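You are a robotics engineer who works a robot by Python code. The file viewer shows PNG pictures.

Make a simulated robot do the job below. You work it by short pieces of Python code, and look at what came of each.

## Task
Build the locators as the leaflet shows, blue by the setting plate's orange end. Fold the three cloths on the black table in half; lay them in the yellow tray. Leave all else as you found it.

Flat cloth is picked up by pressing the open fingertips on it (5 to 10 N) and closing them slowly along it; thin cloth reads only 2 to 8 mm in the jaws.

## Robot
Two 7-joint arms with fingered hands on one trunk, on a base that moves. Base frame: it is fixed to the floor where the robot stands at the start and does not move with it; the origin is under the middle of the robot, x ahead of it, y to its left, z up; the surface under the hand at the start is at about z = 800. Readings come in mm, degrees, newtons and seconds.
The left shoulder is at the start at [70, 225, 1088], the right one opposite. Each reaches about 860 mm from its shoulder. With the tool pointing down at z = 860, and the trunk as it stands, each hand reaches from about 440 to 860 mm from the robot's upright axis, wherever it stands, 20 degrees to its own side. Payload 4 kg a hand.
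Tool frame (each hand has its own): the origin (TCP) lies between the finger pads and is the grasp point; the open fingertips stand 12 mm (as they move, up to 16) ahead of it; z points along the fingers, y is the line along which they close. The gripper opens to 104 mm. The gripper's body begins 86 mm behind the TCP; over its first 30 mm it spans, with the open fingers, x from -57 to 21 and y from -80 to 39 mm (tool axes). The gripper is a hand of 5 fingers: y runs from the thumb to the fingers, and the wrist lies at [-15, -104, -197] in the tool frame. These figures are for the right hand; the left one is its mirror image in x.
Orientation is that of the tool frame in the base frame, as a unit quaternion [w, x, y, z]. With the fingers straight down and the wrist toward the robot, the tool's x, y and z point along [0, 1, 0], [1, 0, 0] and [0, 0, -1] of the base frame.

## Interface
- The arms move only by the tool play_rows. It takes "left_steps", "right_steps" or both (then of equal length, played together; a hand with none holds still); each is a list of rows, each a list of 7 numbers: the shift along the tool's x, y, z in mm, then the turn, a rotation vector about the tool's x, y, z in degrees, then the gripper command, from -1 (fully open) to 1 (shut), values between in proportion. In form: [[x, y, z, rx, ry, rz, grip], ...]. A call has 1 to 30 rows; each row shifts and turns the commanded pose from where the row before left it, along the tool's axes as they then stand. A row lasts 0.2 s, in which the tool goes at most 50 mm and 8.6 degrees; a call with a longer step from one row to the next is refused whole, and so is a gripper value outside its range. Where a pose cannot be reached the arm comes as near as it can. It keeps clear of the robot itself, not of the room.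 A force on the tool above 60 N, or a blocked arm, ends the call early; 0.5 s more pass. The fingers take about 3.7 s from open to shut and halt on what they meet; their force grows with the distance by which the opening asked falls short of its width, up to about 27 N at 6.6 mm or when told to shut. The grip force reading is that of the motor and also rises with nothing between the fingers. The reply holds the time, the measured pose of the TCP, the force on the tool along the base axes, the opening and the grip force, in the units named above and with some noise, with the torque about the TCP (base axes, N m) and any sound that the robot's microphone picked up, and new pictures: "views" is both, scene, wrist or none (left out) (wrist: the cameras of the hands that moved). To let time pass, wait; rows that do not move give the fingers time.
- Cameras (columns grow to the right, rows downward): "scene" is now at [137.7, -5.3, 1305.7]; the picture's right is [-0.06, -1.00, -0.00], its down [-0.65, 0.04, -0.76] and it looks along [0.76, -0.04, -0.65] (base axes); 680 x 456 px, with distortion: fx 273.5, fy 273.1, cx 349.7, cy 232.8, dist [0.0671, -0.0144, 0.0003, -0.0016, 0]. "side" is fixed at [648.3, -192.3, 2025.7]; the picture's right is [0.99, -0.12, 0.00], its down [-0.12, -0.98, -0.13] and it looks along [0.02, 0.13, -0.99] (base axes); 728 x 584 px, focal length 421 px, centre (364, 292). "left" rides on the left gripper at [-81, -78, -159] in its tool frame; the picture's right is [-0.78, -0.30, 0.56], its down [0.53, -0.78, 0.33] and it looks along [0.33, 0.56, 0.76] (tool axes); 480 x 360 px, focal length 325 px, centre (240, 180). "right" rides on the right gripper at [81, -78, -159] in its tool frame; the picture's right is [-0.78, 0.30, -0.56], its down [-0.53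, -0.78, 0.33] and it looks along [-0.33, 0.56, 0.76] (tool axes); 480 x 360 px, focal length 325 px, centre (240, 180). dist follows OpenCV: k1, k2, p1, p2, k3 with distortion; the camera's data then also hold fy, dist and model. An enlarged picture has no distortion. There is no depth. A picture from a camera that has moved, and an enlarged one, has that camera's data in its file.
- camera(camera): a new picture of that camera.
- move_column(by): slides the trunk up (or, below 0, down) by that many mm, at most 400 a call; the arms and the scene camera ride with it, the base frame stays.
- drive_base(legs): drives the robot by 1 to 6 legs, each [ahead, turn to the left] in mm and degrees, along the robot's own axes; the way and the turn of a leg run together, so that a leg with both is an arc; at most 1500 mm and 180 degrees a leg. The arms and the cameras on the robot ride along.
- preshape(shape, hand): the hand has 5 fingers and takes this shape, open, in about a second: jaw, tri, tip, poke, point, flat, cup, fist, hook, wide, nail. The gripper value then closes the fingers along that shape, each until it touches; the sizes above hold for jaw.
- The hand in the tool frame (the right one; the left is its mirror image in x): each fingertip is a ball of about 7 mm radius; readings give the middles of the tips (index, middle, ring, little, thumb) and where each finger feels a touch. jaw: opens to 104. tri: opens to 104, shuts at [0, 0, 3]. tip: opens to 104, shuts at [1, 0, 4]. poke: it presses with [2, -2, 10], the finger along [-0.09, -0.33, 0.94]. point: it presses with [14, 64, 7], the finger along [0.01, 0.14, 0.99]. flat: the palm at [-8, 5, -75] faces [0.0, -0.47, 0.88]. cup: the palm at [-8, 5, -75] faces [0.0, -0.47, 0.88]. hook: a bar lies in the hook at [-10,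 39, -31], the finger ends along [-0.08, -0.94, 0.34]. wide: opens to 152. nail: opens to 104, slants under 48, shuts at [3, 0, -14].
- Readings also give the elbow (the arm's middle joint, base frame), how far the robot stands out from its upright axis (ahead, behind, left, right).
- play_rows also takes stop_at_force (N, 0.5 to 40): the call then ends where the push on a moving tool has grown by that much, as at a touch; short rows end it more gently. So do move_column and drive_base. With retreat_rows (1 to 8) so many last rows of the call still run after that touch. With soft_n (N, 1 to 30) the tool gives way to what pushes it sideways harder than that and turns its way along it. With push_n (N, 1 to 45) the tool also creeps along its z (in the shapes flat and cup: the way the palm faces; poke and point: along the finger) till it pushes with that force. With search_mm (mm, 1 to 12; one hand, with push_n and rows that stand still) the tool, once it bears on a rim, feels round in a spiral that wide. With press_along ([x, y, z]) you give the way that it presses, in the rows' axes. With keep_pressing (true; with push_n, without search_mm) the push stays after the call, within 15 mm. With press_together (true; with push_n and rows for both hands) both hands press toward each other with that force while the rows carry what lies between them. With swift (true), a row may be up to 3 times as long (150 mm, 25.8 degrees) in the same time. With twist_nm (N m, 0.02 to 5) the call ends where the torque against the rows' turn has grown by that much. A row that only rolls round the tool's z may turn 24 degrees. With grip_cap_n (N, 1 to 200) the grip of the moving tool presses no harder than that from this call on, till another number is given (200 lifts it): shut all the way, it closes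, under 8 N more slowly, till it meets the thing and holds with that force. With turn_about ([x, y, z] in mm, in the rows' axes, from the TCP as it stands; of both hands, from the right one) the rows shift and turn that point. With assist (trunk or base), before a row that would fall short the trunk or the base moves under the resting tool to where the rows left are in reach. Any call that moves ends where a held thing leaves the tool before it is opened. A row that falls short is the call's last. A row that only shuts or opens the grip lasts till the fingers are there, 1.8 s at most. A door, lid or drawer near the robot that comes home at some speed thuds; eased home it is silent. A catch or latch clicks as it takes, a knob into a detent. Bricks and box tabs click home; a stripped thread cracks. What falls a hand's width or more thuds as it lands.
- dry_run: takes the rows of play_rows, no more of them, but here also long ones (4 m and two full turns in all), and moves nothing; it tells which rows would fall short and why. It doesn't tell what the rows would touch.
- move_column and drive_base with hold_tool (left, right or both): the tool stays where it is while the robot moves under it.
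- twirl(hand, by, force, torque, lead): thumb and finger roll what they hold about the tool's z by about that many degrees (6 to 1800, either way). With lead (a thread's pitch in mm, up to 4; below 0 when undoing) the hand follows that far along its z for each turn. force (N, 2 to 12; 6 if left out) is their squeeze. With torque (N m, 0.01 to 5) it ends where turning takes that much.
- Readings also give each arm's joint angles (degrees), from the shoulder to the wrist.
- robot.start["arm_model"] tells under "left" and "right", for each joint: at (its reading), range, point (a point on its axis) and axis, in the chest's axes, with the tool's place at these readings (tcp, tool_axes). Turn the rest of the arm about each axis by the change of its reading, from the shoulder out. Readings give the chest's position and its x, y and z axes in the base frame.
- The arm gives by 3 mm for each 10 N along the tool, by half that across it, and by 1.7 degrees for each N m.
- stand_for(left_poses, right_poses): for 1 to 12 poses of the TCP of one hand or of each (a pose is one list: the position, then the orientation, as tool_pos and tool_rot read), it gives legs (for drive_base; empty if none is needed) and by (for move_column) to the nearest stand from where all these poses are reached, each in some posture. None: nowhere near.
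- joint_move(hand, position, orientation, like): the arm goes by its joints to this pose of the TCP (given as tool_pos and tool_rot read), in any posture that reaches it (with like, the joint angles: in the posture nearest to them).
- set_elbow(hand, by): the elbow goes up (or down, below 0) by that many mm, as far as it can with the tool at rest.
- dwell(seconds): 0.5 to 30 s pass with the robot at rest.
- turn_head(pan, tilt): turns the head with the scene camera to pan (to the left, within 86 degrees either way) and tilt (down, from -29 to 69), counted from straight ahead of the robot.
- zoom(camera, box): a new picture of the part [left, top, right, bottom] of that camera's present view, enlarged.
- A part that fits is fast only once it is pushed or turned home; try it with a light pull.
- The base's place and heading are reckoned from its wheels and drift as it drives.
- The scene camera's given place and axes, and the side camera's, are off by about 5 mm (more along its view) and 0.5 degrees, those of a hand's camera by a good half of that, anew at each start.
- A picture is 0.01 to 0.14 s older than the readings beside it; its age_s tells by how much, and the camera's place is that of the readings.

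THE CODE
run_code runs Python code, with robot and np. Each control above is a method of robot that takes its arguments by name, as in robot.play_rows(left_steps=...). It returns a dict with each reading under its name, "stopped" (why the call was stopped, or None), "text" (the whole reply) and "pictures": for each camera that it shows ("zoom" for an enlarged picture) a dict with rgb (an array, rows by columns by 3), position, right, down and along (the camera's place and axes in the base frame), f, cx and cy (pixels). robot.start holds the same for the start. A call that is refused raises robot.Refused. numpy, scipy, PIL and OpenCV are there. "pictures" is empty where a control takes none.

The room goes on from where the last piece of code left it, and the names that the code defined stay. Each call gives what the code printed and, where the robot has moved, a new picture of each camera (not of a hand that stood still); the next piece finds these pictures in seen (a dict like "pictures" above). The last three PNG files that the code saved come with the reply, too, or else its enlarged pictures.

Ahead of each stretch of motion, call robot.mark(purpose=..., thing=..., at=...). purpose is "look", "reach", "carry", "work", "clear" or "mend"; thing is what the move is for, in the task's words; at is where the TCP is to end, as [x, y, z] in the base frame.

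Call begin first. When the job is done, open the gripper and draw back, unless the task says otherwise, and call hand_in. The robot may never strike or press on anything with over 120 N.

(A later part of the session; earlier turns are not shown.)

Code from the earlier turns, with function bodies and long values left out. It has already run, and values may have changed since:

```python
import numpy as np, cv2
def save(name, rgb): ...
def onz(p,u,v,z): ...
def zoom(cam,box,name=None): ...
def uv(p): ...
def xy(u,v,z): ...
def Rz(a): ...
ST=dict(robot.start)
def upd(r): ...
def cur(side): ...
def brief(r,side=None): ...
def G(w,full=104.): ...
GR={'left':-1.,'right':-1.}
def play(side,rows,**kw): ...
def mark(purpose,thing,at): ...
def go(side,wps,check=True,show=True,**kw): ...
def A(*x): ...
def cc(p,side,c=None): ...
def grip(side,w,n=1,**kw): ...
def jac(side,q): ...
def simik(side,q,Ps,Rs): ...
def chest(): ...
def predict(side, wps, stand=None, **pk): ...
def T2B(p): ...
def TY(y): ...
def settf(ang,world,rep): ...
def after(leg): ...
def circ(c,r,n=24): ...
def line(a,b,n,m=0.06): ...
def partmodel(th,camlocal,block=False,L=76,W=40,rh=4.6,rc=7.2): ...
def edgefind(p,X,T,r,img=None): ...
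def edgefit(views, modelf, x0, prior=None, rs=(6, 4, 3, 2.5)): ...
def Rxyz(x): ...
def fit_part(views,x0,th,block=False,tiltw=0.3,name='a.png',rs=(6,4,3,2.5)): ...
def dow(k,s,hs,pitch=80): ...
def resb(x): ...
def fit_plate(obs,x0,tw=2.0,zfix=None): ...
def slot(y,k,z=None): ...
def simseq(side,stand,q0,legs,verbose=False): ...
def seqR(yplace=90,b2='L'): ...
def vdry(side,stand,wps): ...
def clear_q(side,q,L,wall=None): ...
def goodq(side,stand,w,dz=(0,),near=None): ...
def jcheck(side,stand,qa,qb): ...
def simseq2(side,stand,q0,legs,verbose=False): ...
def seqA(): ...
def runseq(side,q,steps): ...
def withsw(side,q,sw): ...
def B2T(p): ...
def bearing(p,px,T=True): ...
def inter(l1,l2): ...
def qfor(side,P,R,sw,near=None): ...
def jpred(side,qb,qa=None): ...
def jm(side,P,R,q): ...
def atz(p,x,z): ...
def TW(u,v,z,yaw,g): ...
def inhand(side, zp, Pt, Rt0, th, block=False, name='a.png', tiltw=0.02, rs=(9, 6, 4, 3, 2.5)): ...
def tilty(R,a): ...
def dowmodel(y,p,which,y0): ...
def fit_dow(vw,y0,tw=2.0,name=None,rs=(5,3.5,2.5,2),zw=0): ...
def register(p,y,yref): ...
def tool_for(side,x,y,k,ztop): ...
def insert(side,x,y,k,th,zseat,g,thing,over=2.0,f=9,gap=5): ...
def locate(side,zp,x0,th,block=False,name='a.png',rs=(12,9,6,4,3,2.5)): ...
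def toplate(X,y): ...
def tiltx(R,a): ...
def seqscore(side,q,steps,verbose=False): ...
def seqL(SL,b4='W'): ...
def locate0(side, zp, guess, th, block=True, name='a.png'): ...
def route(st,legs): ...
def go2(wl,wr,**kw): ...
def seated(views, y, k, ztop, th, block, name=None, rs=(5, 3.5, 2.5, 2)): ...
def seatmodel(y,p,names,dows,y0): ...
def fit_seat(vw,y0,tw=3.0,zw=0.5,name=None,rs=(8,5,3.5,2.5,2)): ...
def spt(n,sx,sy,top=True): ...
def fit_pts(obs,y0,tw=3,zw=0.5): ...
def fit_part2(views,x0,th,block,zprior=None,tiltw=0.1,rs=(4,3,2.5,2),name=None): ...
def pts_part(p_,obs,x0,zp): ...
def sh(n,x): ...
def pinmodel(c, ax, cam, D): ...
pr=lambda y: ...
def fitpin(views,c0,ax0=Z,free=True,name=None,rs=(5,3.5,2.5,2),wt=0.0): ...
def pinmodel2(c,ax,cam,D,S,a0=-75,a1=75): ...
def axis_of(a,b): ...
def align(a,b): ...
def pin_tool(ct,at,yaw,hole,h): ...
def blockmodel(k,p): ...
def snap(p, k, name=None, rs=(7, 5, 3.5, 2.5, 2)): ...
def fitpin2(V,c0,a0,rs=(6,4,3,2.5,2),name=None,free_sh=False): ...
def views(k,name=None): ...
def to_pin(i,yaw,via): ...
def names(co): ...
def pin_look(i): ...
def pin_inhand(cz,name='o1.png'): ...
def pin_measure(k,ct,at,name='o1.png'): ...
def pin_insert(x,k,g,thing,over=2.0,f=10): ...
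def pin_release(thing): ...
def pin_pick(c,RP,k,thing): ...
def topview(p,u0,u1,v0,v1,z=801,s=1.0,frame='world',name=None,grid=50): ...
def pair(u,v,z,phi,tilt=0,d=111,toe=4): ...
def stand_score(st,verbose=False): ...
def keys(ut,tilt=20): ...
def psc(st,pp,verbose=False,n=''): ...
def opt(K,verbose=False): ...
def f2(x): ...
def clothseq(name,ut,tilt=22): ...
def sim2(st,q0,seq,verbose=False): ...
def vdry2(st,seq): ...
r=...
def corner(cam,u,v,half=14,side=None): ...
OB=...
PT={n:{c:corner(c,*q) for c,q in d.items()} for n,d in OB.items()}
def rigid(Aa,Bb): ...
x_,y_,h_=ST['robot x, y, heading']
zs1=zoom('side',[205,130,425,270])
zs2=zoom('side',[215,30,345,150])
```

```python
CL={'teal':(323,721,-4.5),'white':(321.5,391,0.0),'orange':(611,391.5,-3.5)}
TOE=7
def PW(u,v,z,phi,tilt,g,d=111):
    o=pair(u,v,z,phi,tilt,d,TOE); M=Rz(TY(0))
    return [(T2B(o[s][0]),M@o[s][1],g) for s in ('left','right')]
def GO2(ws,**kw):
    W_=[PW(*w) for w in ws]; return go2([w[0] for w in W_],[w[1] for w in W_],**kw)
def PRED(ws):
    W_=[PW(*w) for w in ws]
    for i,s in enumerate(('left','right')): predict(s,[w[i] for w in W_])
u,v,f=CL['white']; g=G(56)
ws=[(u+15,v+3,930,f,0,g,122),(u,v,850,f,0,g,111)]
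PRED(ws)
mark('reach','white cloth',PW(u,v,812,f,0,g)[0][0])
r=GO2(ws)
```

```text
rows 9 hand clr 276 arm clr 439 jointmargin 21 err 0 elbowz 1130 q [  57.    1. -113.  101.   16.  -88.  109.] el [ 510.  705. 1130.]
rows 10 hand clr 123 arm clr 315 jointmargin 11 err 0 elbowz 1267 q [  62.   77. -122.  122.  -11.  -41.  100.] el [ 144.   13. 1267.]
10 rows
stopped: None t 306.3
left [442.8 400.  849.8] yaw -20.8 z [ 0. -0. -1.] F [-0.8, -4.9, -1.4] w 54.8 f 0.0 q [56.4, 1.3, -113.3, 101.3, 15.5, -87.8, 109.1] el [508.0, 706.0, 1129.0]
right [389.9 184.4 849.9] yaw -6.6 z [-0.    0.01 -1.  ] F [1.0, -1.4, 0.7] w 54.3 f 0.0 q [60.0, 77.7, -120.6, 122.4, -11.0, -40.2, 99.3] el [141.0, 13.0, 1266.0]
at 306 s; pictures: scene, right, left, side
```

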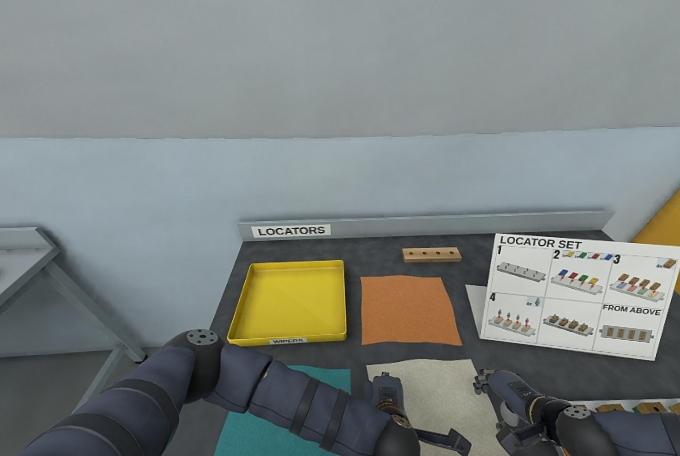

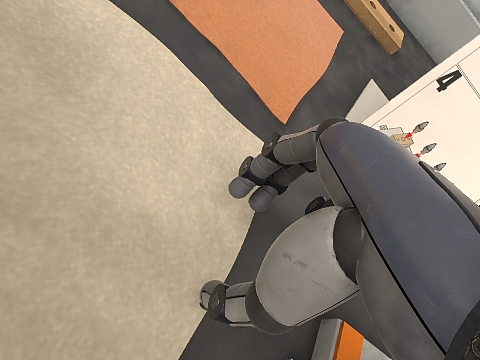

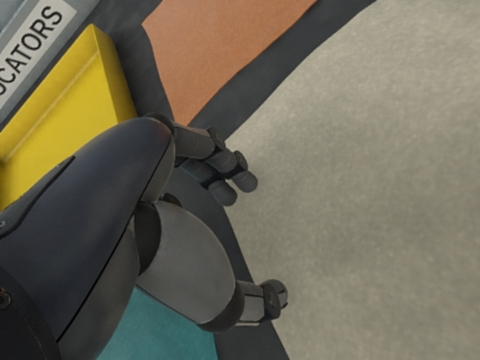

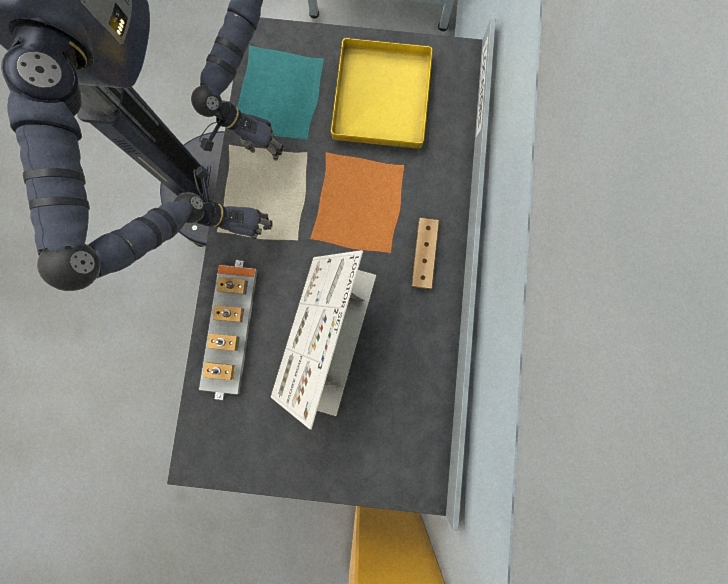

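```python
def handtop(u0,u1,v0,v1,z=801.5,s=1.6,name='z1.png'):
    ims=[]
    for sd in ('left','right'):
        p=cc(robot.camera(camera=sd)['pictures'][sd],sd); topview(p,u0,u1,v0,v1,z=z,s=s,frame='rep',name=name,grid=25)
        im=cv2.cvtColor(cv2.imread(name),cv2.COLOR_BGR2RGB)
        for s2 in ('left','right'):
            P,R=cur(s2)
            for t in [ST[s2+'_fingertips'][i] for i in (0,1,4)]:
                q=B2T(P+R@np.array(t)); cv2.circle(im,(int((v1-q[1])*s),int((u1-q[0])*s)),int(7*s),(255,0,0),1)
        ims.append(im)
    save(name,np.hstack(ims))
handtop(250,560,220,590,s=1.9)
print([B2T(cur(s)[0]) for s in ('left','right')], ST['left_fingertips'],ST['right_fingertips'])
```

```text
[array([321.02, 501.66, 849.8 ]), array([320.68, 279.66, 849.9 ])] [[-8.9, 35.1, 3.7], [8.7, 35.3, 3.5], [24.8, -6.6, -55.7], [36.5, -8.1, -61.6], [-0.1, -36.6, 2.8]] [[8.9, 33.4, 3.1], [-9.5, 33.5, 3.7], [-24.2, -6.8, -55.4], [-35.6, -8.1, -61.9], [-0.2, -34.7, 2.7]]
at 306 s; pictures: z1.png
```

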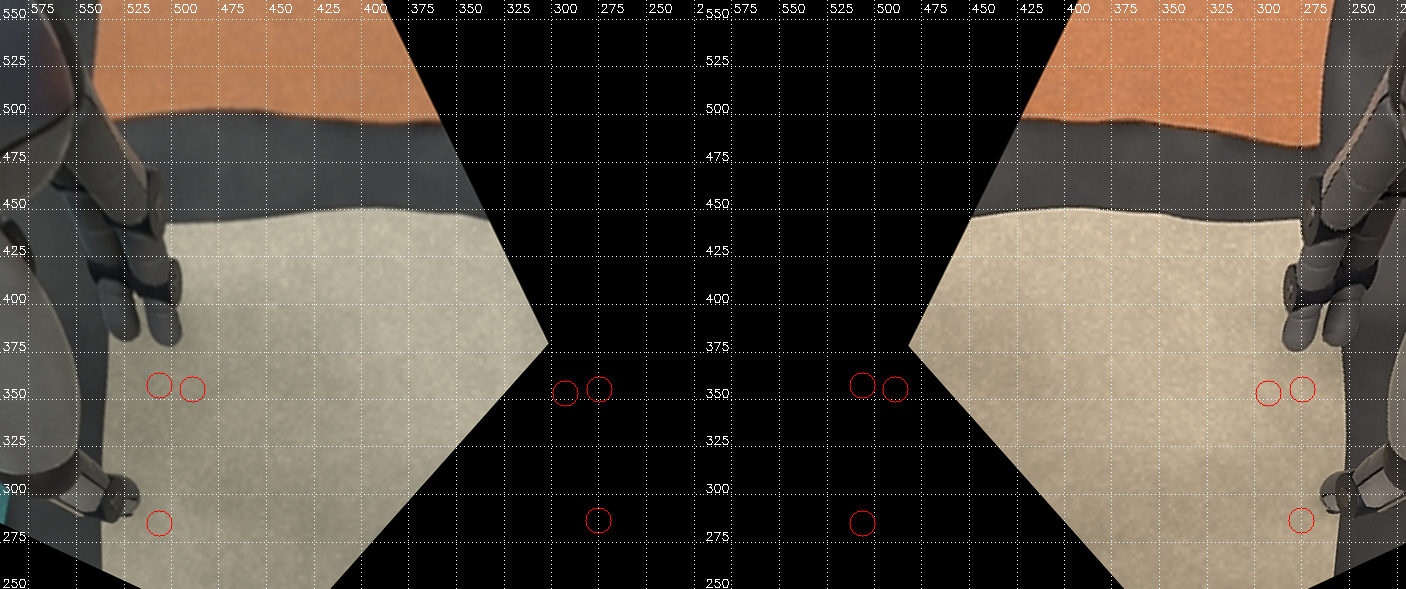

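```python
u,v,f=322,393,0; g=G(56)
r=GO2([(u,v,817,f,0,g,111)],vmax=14)
def both(L,R_,**kw):
    r=upd(robot.play_rows(left_steps=L,right_steps=R_,**kw)); GR['left']=L[-1][6]; GR['right']=R_[-1][6]; return r
def fing():
    for s in ('left','right'): print(s,B2T(cur(s)[0]),'F',ST[s+'_wrist_force'],'w',ST[s+'_gripper_width'],'f',ST[s+'_finger_force'],'tips',[ST[s+'_fingertips'][i] for i in (0,1,4)],'touch',ST.get(s+'_touch'))
fing()
rows=[[0,0,0,0,0,0,g]]*3
r=both(rows,rows,push_n=7,grip_cap_n=200); print(r['stopped']); fing()
```

```text
4 rows
stopped: None t 307.6
left [444.3 402.5 817.7] yaw -20.8 z [ 0. -0. -1.] F [-0.3, -0.7, -2.1] w 54.8 f 0.1 q [53.5, 1.4, -115.0, 96.5, 12.5, -83.9, 109.4] el [498.0, 709.0, 1115.0]
right [392.2 186.5 817.1] yaw -6.6 z [ 0.01 -0.01 -1.  ] F [0.4, -1.7, 0.3] w 55.0 f 0.1 q [54.8, 72.7, -119.3, 116.9, -16.7, -41.3, 105.3] el [161.0, 18.0, 1244.0]
left [321.88 504.44 817.7 ] F [-0.3, -0.7, -2.1] w 54.8 f 0.1 tips [[-8.9, 35.1, 3.7], [8.7, 35.3, 3.5], [-0.1, -36.6, 2.8]] touch [[-5.0, 7.8, 3.2], [6.8, 7.9, 3.6], None, None, [0.1, -5.8, 3.3]]
right [322.42 282.25 817.1 ] F [0.4, -1.7, 0.3] w 55.0 f 0.1 tips [[8.9, 34.9, 3.5], [-9.1, 34.7, 3.5], [-0.2, -36.9, 2.2]] touch [[9.0, 37.2, 3.7], [-9.4, 38.7, 4.2], None, None, [0.4, -37.7, 2.7]]
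None
left [322.   503.54 812.1 ] F [-0.5, -1.4, 9.8] w 55.7 f 0.2 tips [[-8.9, 35.1, 3.7], [8.6, 36.0, 4.7], [-0.1, -36.6, 2.8]] touch [[-5.0, 7.8, 3.2], [6.8, 7.9, 3.6], None, None, [0.1, -5.8, 3.3]]
right [322.51 281.86 812.3 ] F [0.3, -2.2, 4.9] w 55.2 f 0.0 tips [[9.1, 34.6, 4.2], [-9.1, 34.7, 3.5], [-0.2, -36.9, 2.2]] touch [[9.0, 37.2, 3.7], [-9.4, 38.7, 4.2], None, None, [0.4, -37.7, 2.7]]
at 309 s; pictures: scene, right, left, side
```

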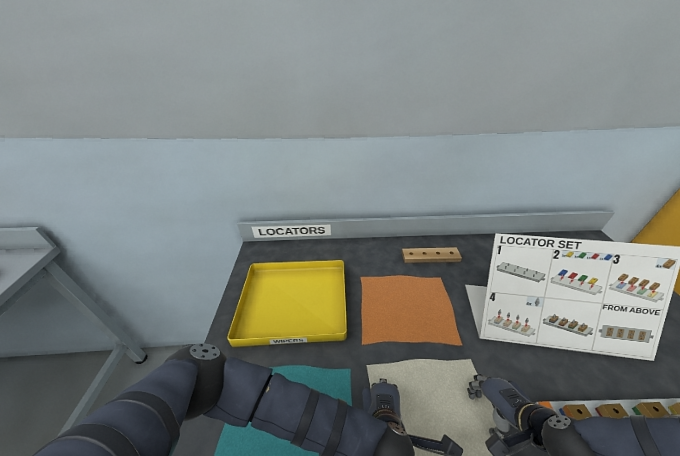

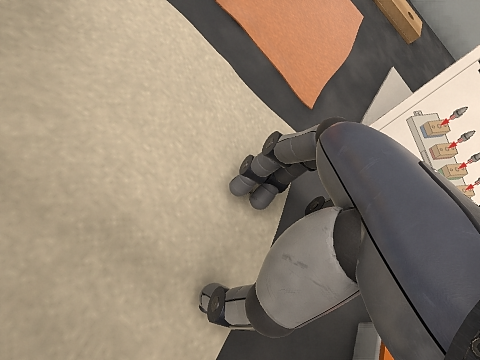

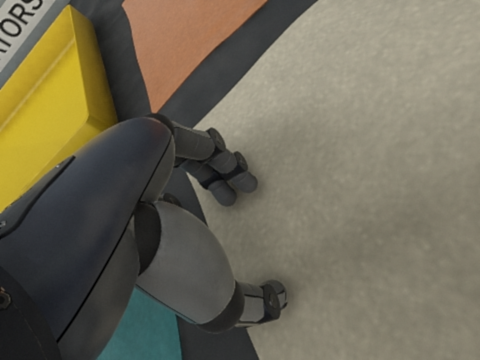

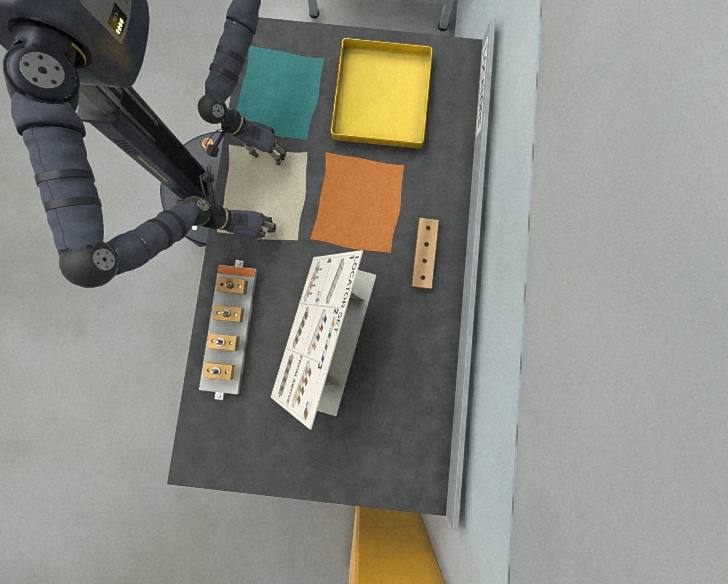

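```python
print([l for l in r['text'].split('\n') if 'touch' in l or 'force' in l or 'torque' in l])
zoom('left',[170,140,330,330-10],'z1.png'); zoom('right',[160,140,320,330],'z2.png');
```

```text
['left_wrist_force: [-0.5, -1.4, 9.8]', 'left_mean force: [-0.32, -1.06, 3.34]', 'left_ft_torque: [0.01, -0.67, 0.11]', 'left_finger_force: 0.2', 'right_wrist_force: [0.3, -2.2, 4.9]', 'right_mean force: [0.4, -1.9, 1.85]', 'right_ft_torque: [0.35, 0.29, 0.08]', 'right_finger_force: 0.0']
at 309 s; pictures: z1.png, z2.png
```

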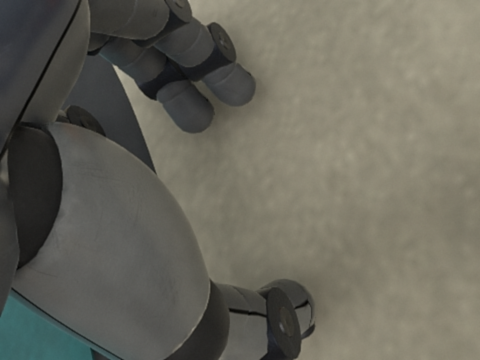

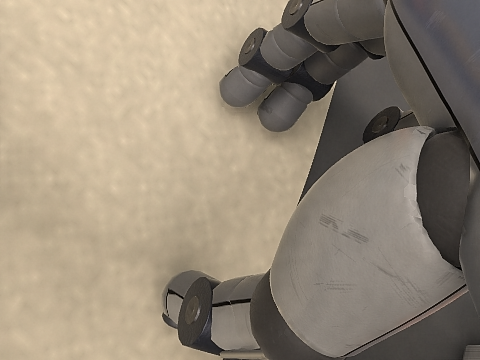

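```python
mark('work','white cloth',cur('left')[0])
for k_ in ('left_touch','right_touch'): ST.pop(k_,None)
rows=[[0,0,0,0,0,0,G(w)] for w in np.linspace(56,26,8)[1:]]
r=both(rows,rows,push_n=8); print(r['stopped'],r['time_s']); fing()
print([l for l in r['text'].split('\n') if 'touch' in l or 'torque' in l])
zoom('left',[150,130,370,330],'z1.png'); zoom('right',[120,130,340,330],'z2.png'); zoom('side',[205,130,335,250],'z3.png');
```

```text
stopped in row 2 (left hand): the held thing left the tool; the commanded pose is now the measured one 309.9
left [324.85 502.8  812.5 ] F [0.5, -2.2, 0.9] w 45.1 f 0.1 tips [[-7.8, 31.1, 4.0], [9.4, 30.4, 4.3], [0.4, -29.7, 3.3]] touch None
right [324.97 283.18 811.9 ] F [2.2, -1.7, 2.2] w 25.1 f 7.4 tips [[7.4, 18.6, 3.5], [-9.0, 18.6, 1.5], [1.3, -11.6, 1.6]] touch None
['left_ft_torque: [0.23, -0.24, 0.08]', 'right_ft_torque: [0.29, 0.19, 0.06]']
at 310 s; pictures: scene, right, left, side, z1.png, z2.png, z3.png
```

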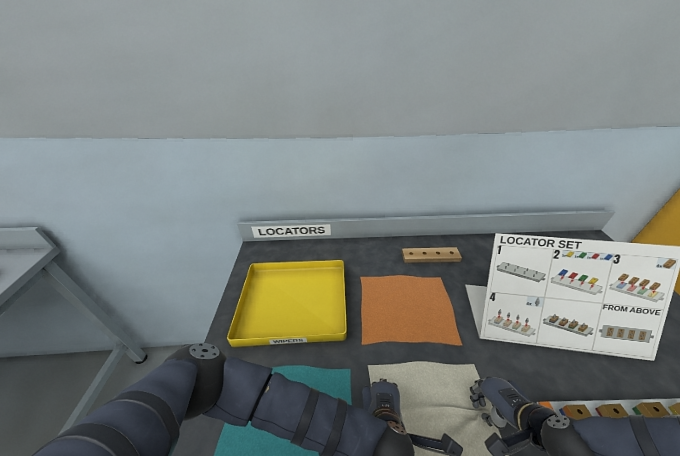

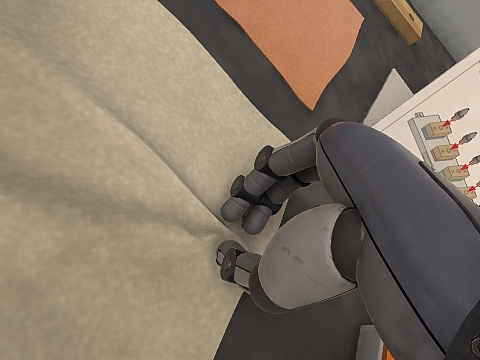

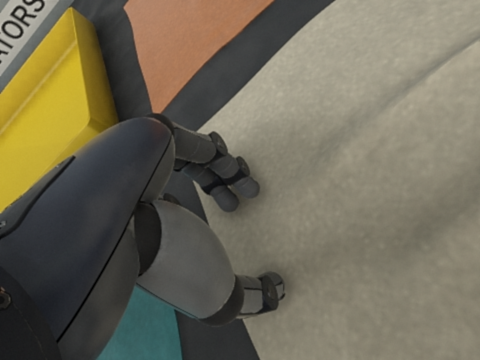

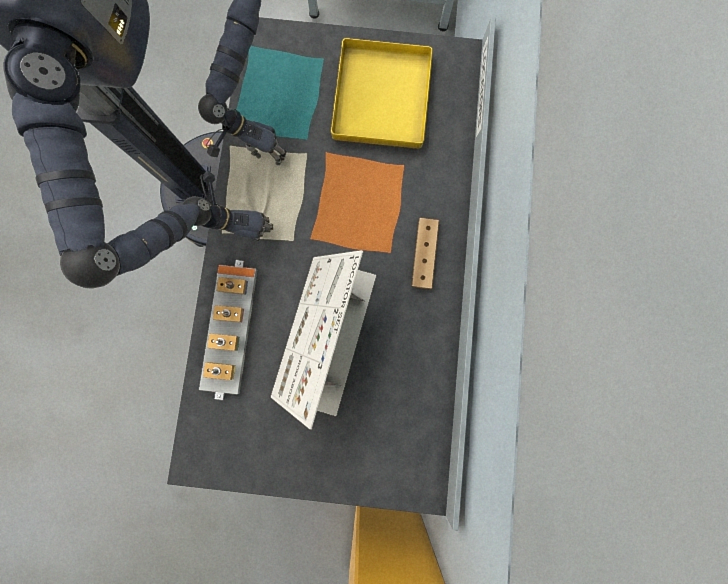

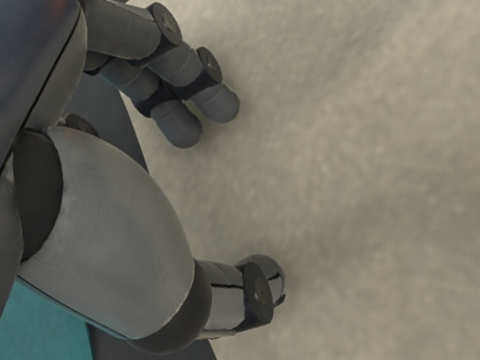

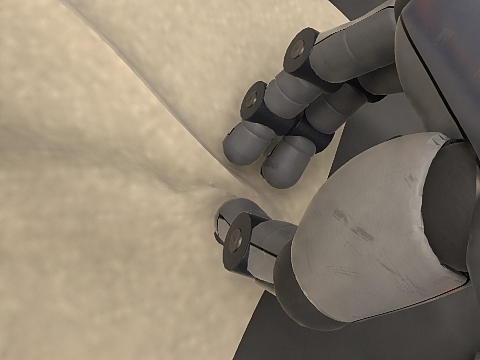

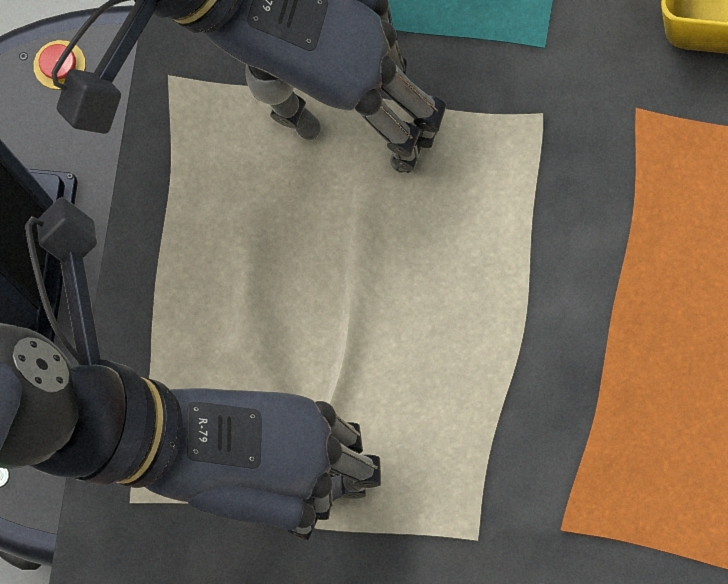

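```python
print(r['text'])
r2=upd(robot.dwell(seconds=0.5)); fing()
zoom('right',[190,170,310,290],'z2.png'); zoom('scene',[355,350,525,456],'z1.png');
```

```text
time_s: 309.9
left_tool_pos: [446.8, 400.2, 812.5]
left_tool_rot: [0.006, 0.823, 0.569, 0.0]
left_wrist_force: [0.5, -2.2, 0.9]
left_mean force: [3.38, -3.65, 4.9]
left_ft_torque: [0.23, -0.24, 0.08]
left_gripper_width: 45.1
left_finger_force: 0.1
left_shape: tri
left_fingertips: [[-7.8, 31.1, 4.0], [9.4, 30.4, 4.3], [25.7, -7.1, -54.6], [36.5, -9.1, -61.9], [0.4, -29.7, 3.3]]
left_joint angles: [52.7, 1.3, -115.0, 95.2, 11.4, -83.1, 109.5]
left_elbow: [496.0, 709.0, 1112.0]
right_tool_pos: [394.9, 186.8, 811.9]
right_tool_rot: [0.004, 0.747, 0.665, 0.003]
right_wrist_force: [2.2, -1.7, 2.2]
right_mean force: [0.18, -0.77, 6.28]
right_ft_torque: [0.29, 0.19, 0.06]
right_gripper_width: 25.1
right_finger_force: 7.4
right_shape: tri
right_fingertips: [[7.4, 18.6, 3.5], [-9.0, 18.6, 1.5], [-25.8, -7.6, -62.2], [-36.2, -8.1, -69.0], [1.3, -11.6, 1.6]]
right_joint angles: [53.9, 71.8, -118.7, 115.7, -17.8, -41.0, 106.4]
right_elbow: [164.0, 19.0, 1240.0]
left joints allow a turn about the tool's z of: [160.0, -50.0]
right joints allow a turn about the tool's z of: [130.0, -300.0]
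trunk travel left (down, up): [-813.0, 127.0]
robot x, y, heading: [128.4, 577.3, -12.8]
stands out: [420.0, 270.0, 310.0, 610.0]
chest position: [128.1, 574.6, 1318.4]
chest axes: [[0.974, -0.2266, -0.0002], [0.2266, 0.974, 0.0001], [0.0002, -0.0001, 1.0]]
head pan, tilt: [-3.4, 40.6]
stopped in row 2 (left hand): the held thing left the tool; the commanded pose is now the measured one
left [325.58 502.77 812.9 ] F [1.6, -2.2, 0.7] w 47.5 f 0.1 tips [[-9.4, 30.6, 3.1], [9.4, 30.4, 4.3], [-0.4, -31.3, 2.8]] touch None
right [324.78 283.13 812.1 ] F [1.7, -0.9, 2.2] w 17.6 f 0.5 tips [[9.1, 16.4, 3.0], [-8.7, 16.1, 2.9], [0.2, -12.3, 1.6]] touch None
at 311 s; pictures: scene, right, side, z2.png, z1.png
```

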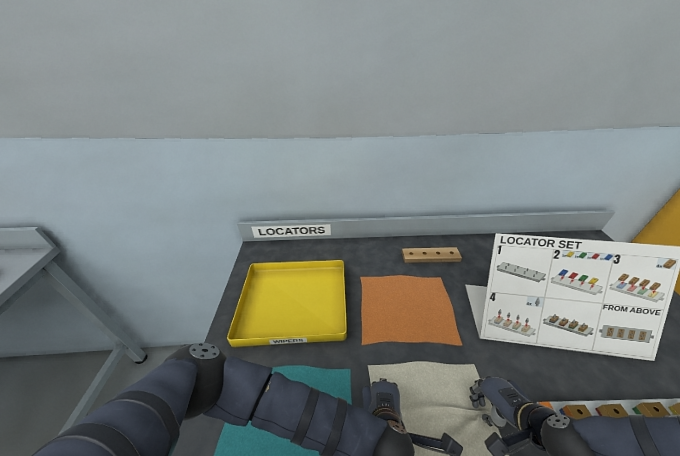

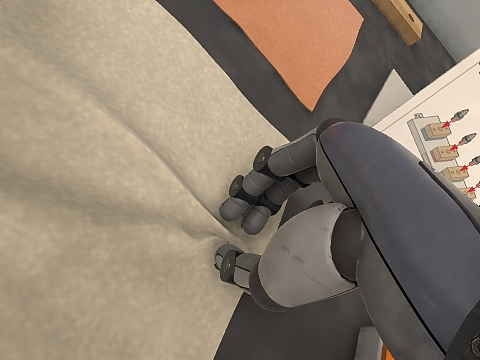

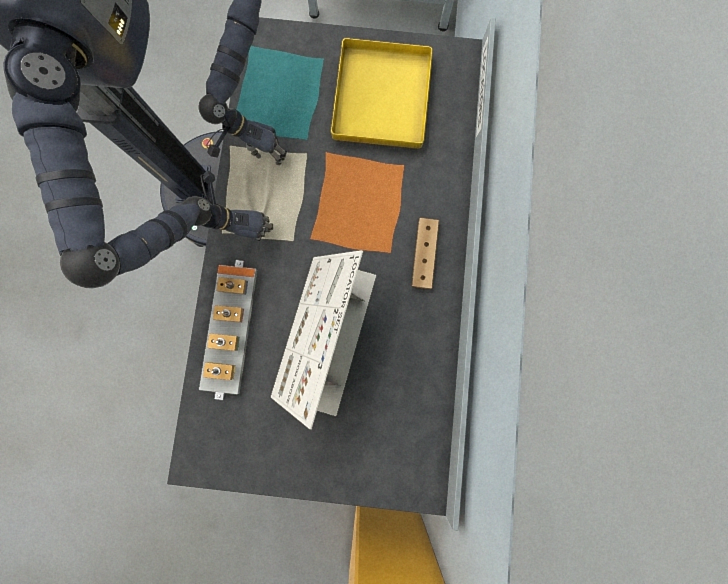

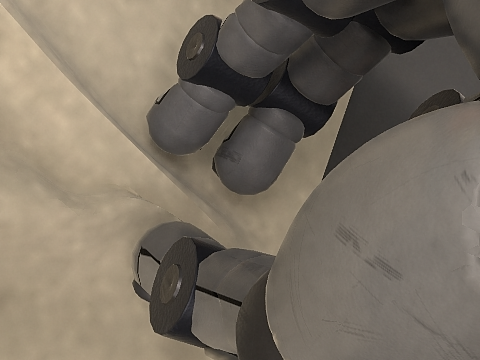

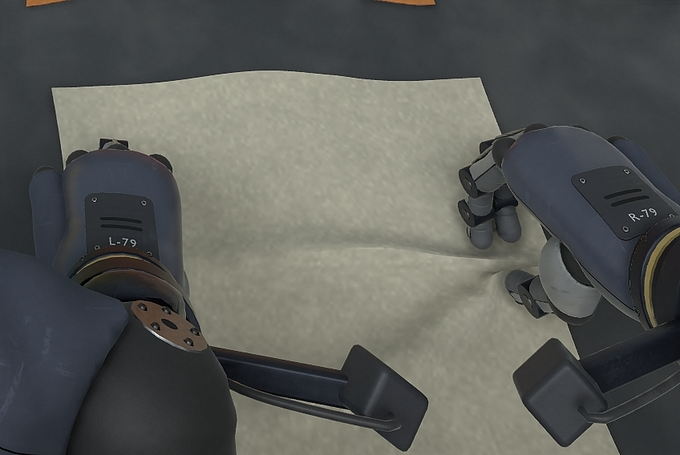

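```python
L=[[0,0,0,0,0,0,G(47.5)]]*2+[[0,0,0,0,0,0,1.0]]*4
R_=[[0,0,0,0,0,0,G(17.6)]]*2+[[0,0,0,0,0,0,1.0]]*4
r=both(L,R_,push_n=8); print(r['stopped'],r['time_s']); fing()
zoom('left',[170,170,310,290],'z3.png'); zoom('right',[170,170,310,290],'z2.png'); zoom('scene',[355,350,525,456],'z1.png');
```

```text
None 314.2
left [324.15 502.32 812.6 ] F [0.1, 0.4, 11.2] w 0.0 f 27.3 tips [[-8.8, 5.0, 4.8], [6.5, 0.8, 0.5], [-3.5, 2.0, -1.4]] touch None
right [323.06 284.67 812.4 ] F [0.8, -0.4, 7.9] w 0.0 f 27.1 tips [[8.6, 3.5, 3.0], [-8.3, 2.2, 2.7], [-0.4, -6.2, 2.2]] touch None
at 314 s; pictures: scene, right, left, side, z3.png, z2.png, z1.png
```

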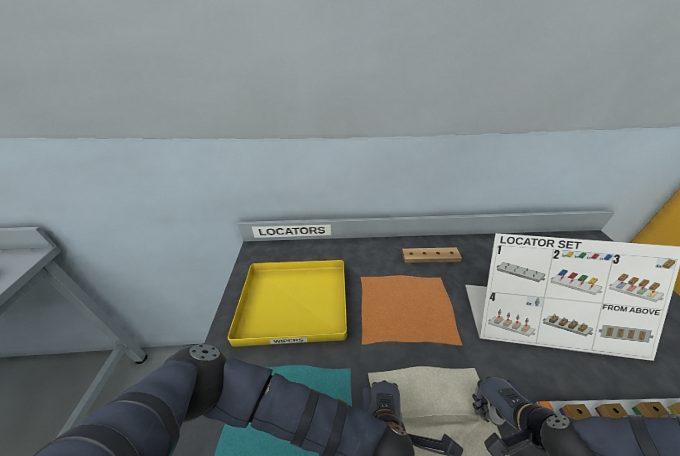

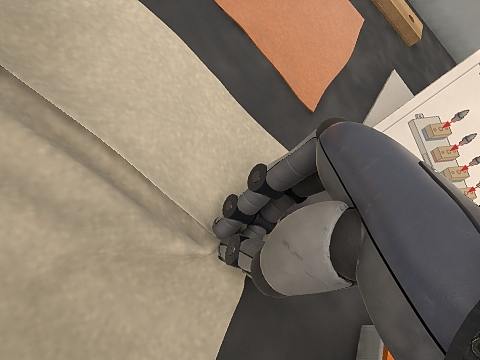

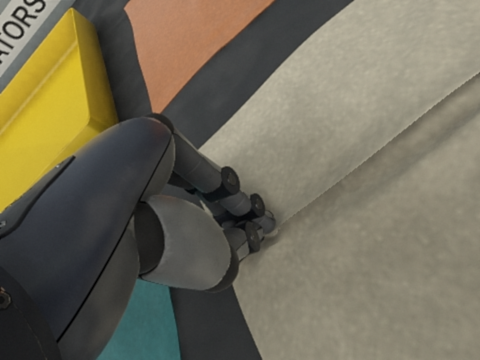

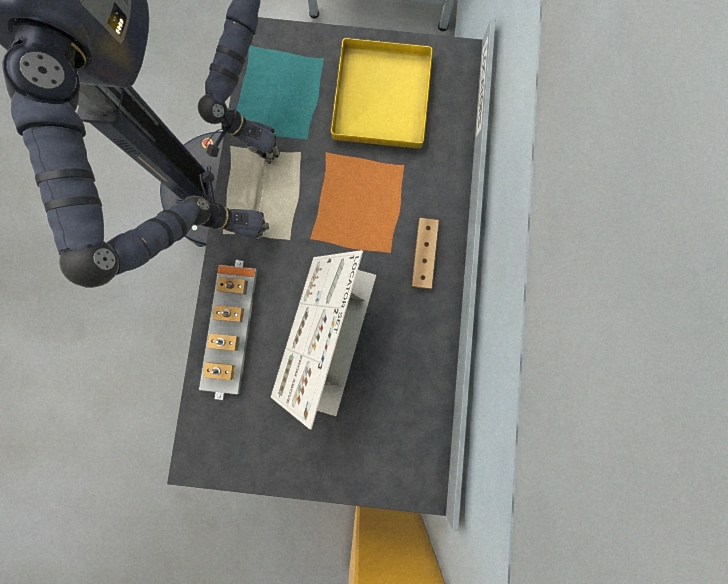

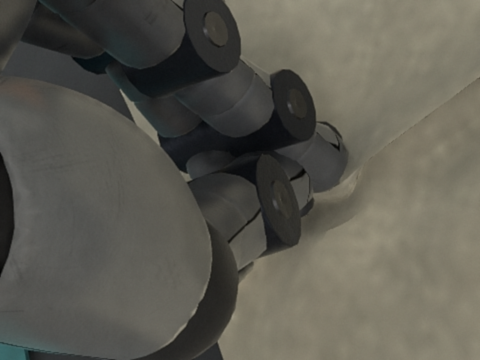

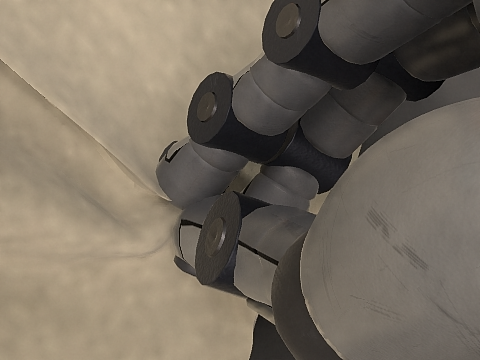

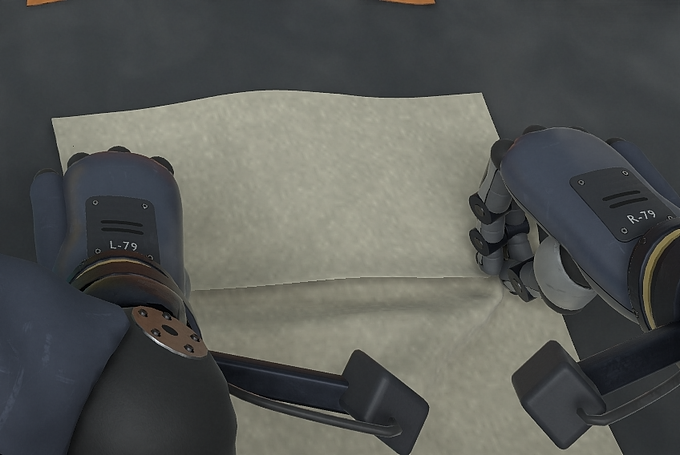

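```python
zs1=zoom('side',[205,130,335,250]); topview(zs1,170,500,220,570,s=2,name='z1.png',grid=25)
pl,Rl=cur('left'); pr,Rr=cur('right'); dl=Rz(TY(0))@A(0,-1.2,0)
mark('work','white cloth',pl+A(0,0,140))
r=go2([(pl+A(0,0,45)+dl,Rl,1.0)],[(pr+A(0,0,45)-dl,Rr,1.0)],vmax=10); fing()
zoom('scene',[355,350,525,456],'z2.png'); zoom('side',[205,130,335,250],'z3.png');
```

```text
6 rows
stopped: stopped in row 3 (left hand): the held thing left the tool; the commanded pose is now the measured one t 315.3
left [446.5 400.1 828.2] yaw -20.7 z [ 0.   -0.01 -1.  ] F [-0.4, -1.9, -1.5] w 0.0 f 26.9 q [53.5, 1.8, -113.4, 97.8, 12.2, -85.1, 108.3] el [499.0, 711.0, 1115.0]
right [394.7 187.4 829.7] yaw -6.6 z [ 0.01 -0.   -1.  ] F [2.1, -1.4, -0.8] w 0.0 f 26.8 q [55.6, 74.2, -118.4, 118.9, -14.6, -41.3, 102.8] el [155.0, 16.0, 1250.0]
left [324.59 502.63 828.2 ] F [-0.4, -1.9, -1.5] w 0.0 f 26.9 tips [[-10.0, 1.2, 4.0], [10.5, -2.3, -1.5], [0.3, 3.8, -0.8]] touch None
right [324.64 283.71 829.7 ] F [2.1, -1.4, -0.8] w 0.0 f 26.8 tips [[8.6, 3.5, 3.0], [-8.3, 2.2, 2.7], [0.1, -4.9, 2.8]] touch None
at 316 s; pictures: scene, right, left, side, z1.png, z2.png, z3.png
```

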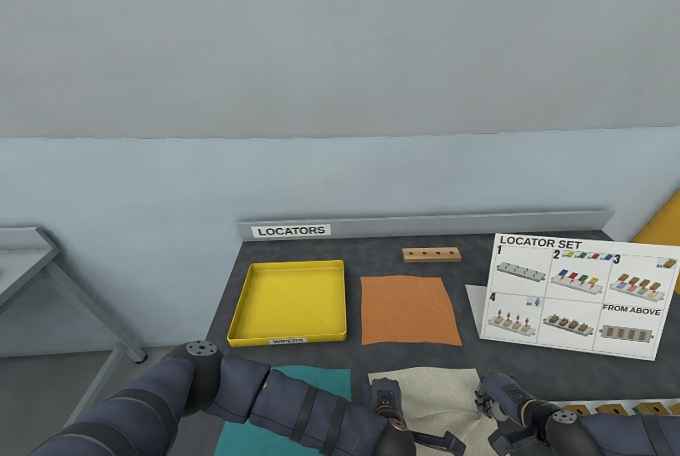

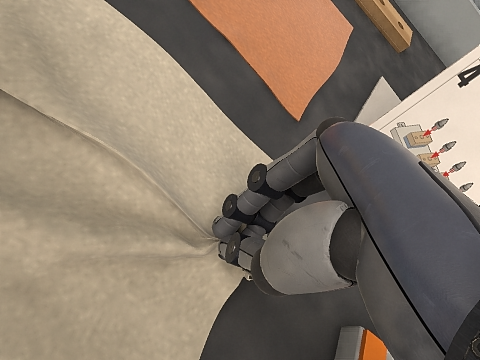

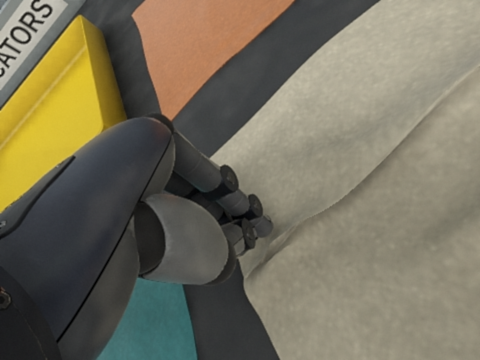

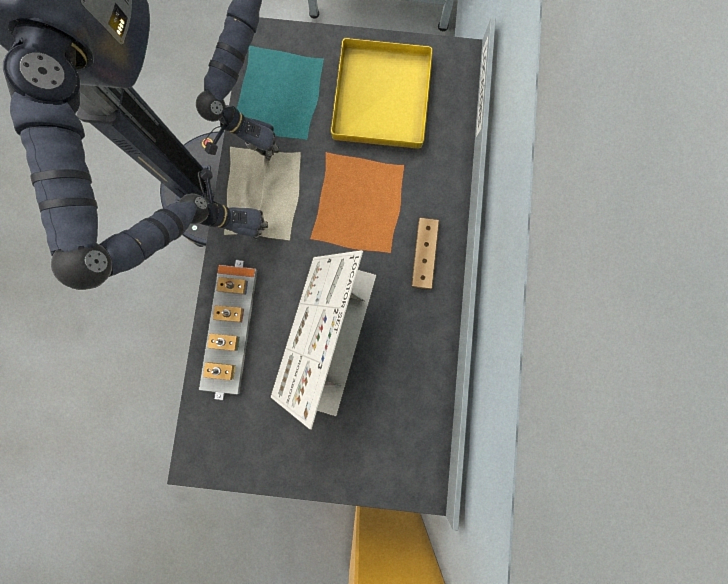

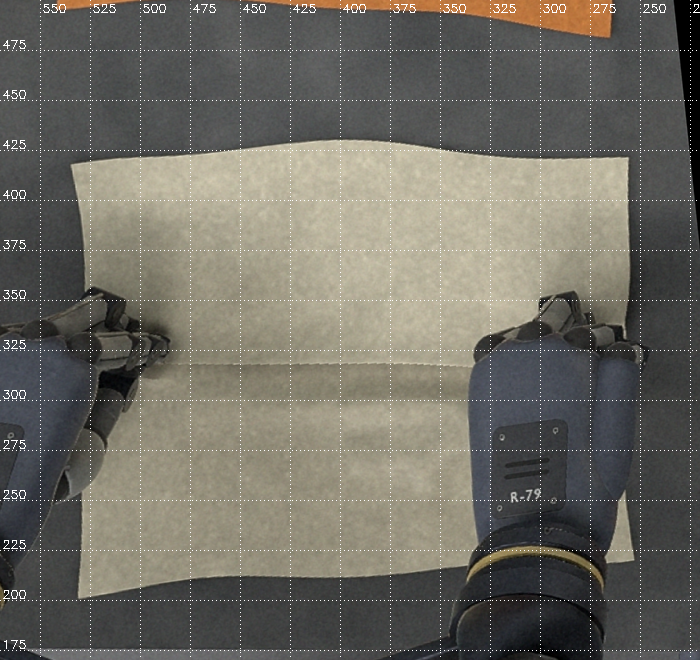

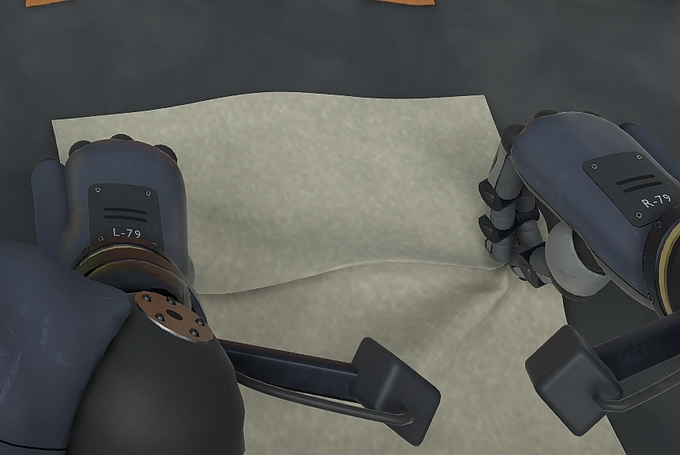

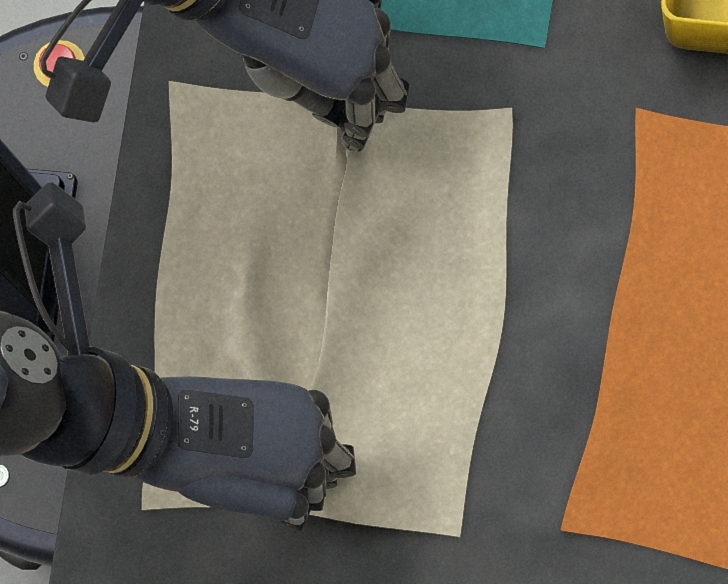

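```python
def wrench(s): return np.array(ST[s+'_wrist_force']+ST[s+'_ft_torque'])
def split(s,w0):
    d=wrench(s)-w0; R=cur(s)[1]; r_=A(-d[4],d[3],0)/max(d[2],0.5)*1000
    print(s,'dF',d[:3].round(1),'load at tool x,y',(R.T@r_)[:2].round())
pl,Rl=cur('left'); g=G(66)
Rl=tiltx(PW(0,0,0,0,0,0)[0][1],-1.0)
P=T2B([312,502,816.5]); mark('mend','white cloth',P-A(0,0,4))
r=go('left',[(P+A(0,0,11),Rl,g)],n=2); r=grip('left',66,2)
r=go('left',[(P,Rl,g)],n=2); w0=wrench('left')
r=play('left',[[0,0,0,0,0,0,g]]*4,push_n=6); fing(); split('left',w0)
```

```text
2 rows
stopped: None t 316.5
left [433.9 401.7 827.1] yaw -20.8 z [ 0.02 -0.   -1.  ] F [0.7, -1.6, -2.3] w 67.5 f 0.1 q [52.3, 1.0, -114.1, 98.5, 10.9, -87.4, 109.0] el [494.0, 708.0, 1110.0]
2 rows
stopped: None t 317.9
left [434.1 403.  817. ] yaw -20.7 z [ 0.01 -0.01 -1.  ] F [0.6, -3.5, -3.3] w 67.5 f 0.0 q [51.3, 1.3, -114.6, 97.1, 9.8, -85.9, 109.4] el [491.0, 710.0, 1106.1]
left [312.5  501.12 812.2 ] F [2.4, -2.2, 8.0] w 66.2 f 0.0 tips [[-8.6, 39.7, 4.2], [7.7, 39.9, 3.9], [1.1, -40.9, 2.8]] touch None
right [324.08 283.89 829.6 ] F [1.9, -1.2, -0.9] w 0.0 f 27.3 tips [[8.6, 3.5, 3.0], [-8.3, 2.2, 2.7], [0.1, -4.9, 2.8]] touch None
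left dF [ 1.8  1.3 11.3] load at tool x,y [-12. -42.]
at 319 s; pictures: scene, left, side
```

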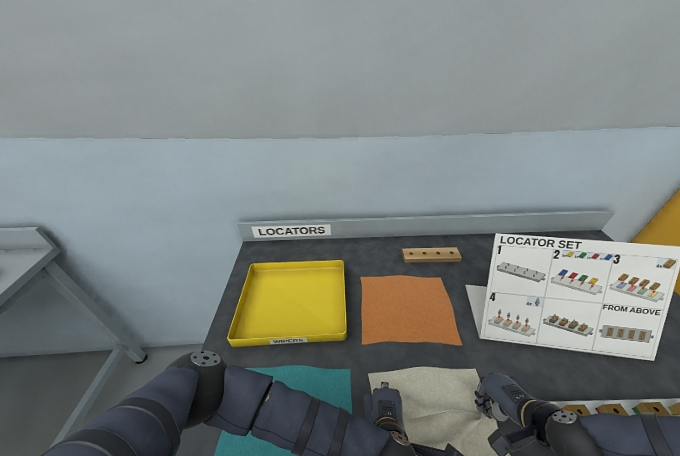

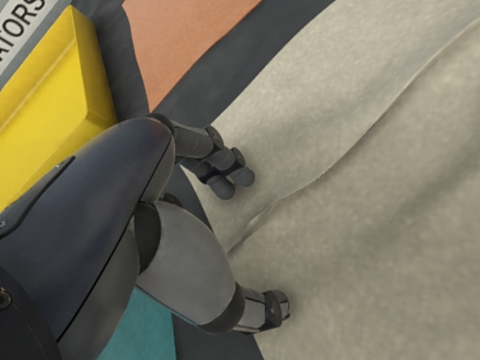

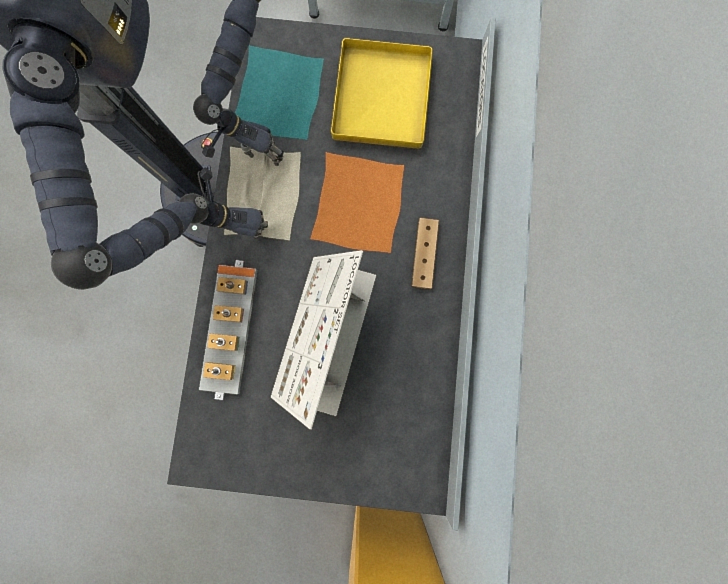

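```python
r=play('left',[[0,0,0,0,0,0,1.0]]*3,push_n=5.5); print(r['stopped'],r['time_s']); fing()
zoom('left',[170,170,330,290],'z3.png'); zoom('scene',[355,350,525,456],'z2.png')
zs1=zoom('side',[205,130,335,250]); topview(zs1,170,500,220,570,s=2,name='z1.png',grid=25);
```

```text
None 322.1
left [314.16 502.35 811.1 ] F [1.9, -3.3, 9.8] w 5.3 f 27.4 tips [[-8.9, 4.1, 3.5], [8.9, -3.5, -1.3], [-3.2, -8.6, -0.3]] touch None
right [324.54 284.1  829.9 ] F [1.8, -1.3, -0.3] w 0.0 f 27.3 tips [[8.6, 3.5, 3.0], [-8.3, 2.2, 2.7], [0.1, -4.9, 2.8]] touch None
at 323 s; pictures: scene, left, side, z3.png, z2.png, z1.png
```

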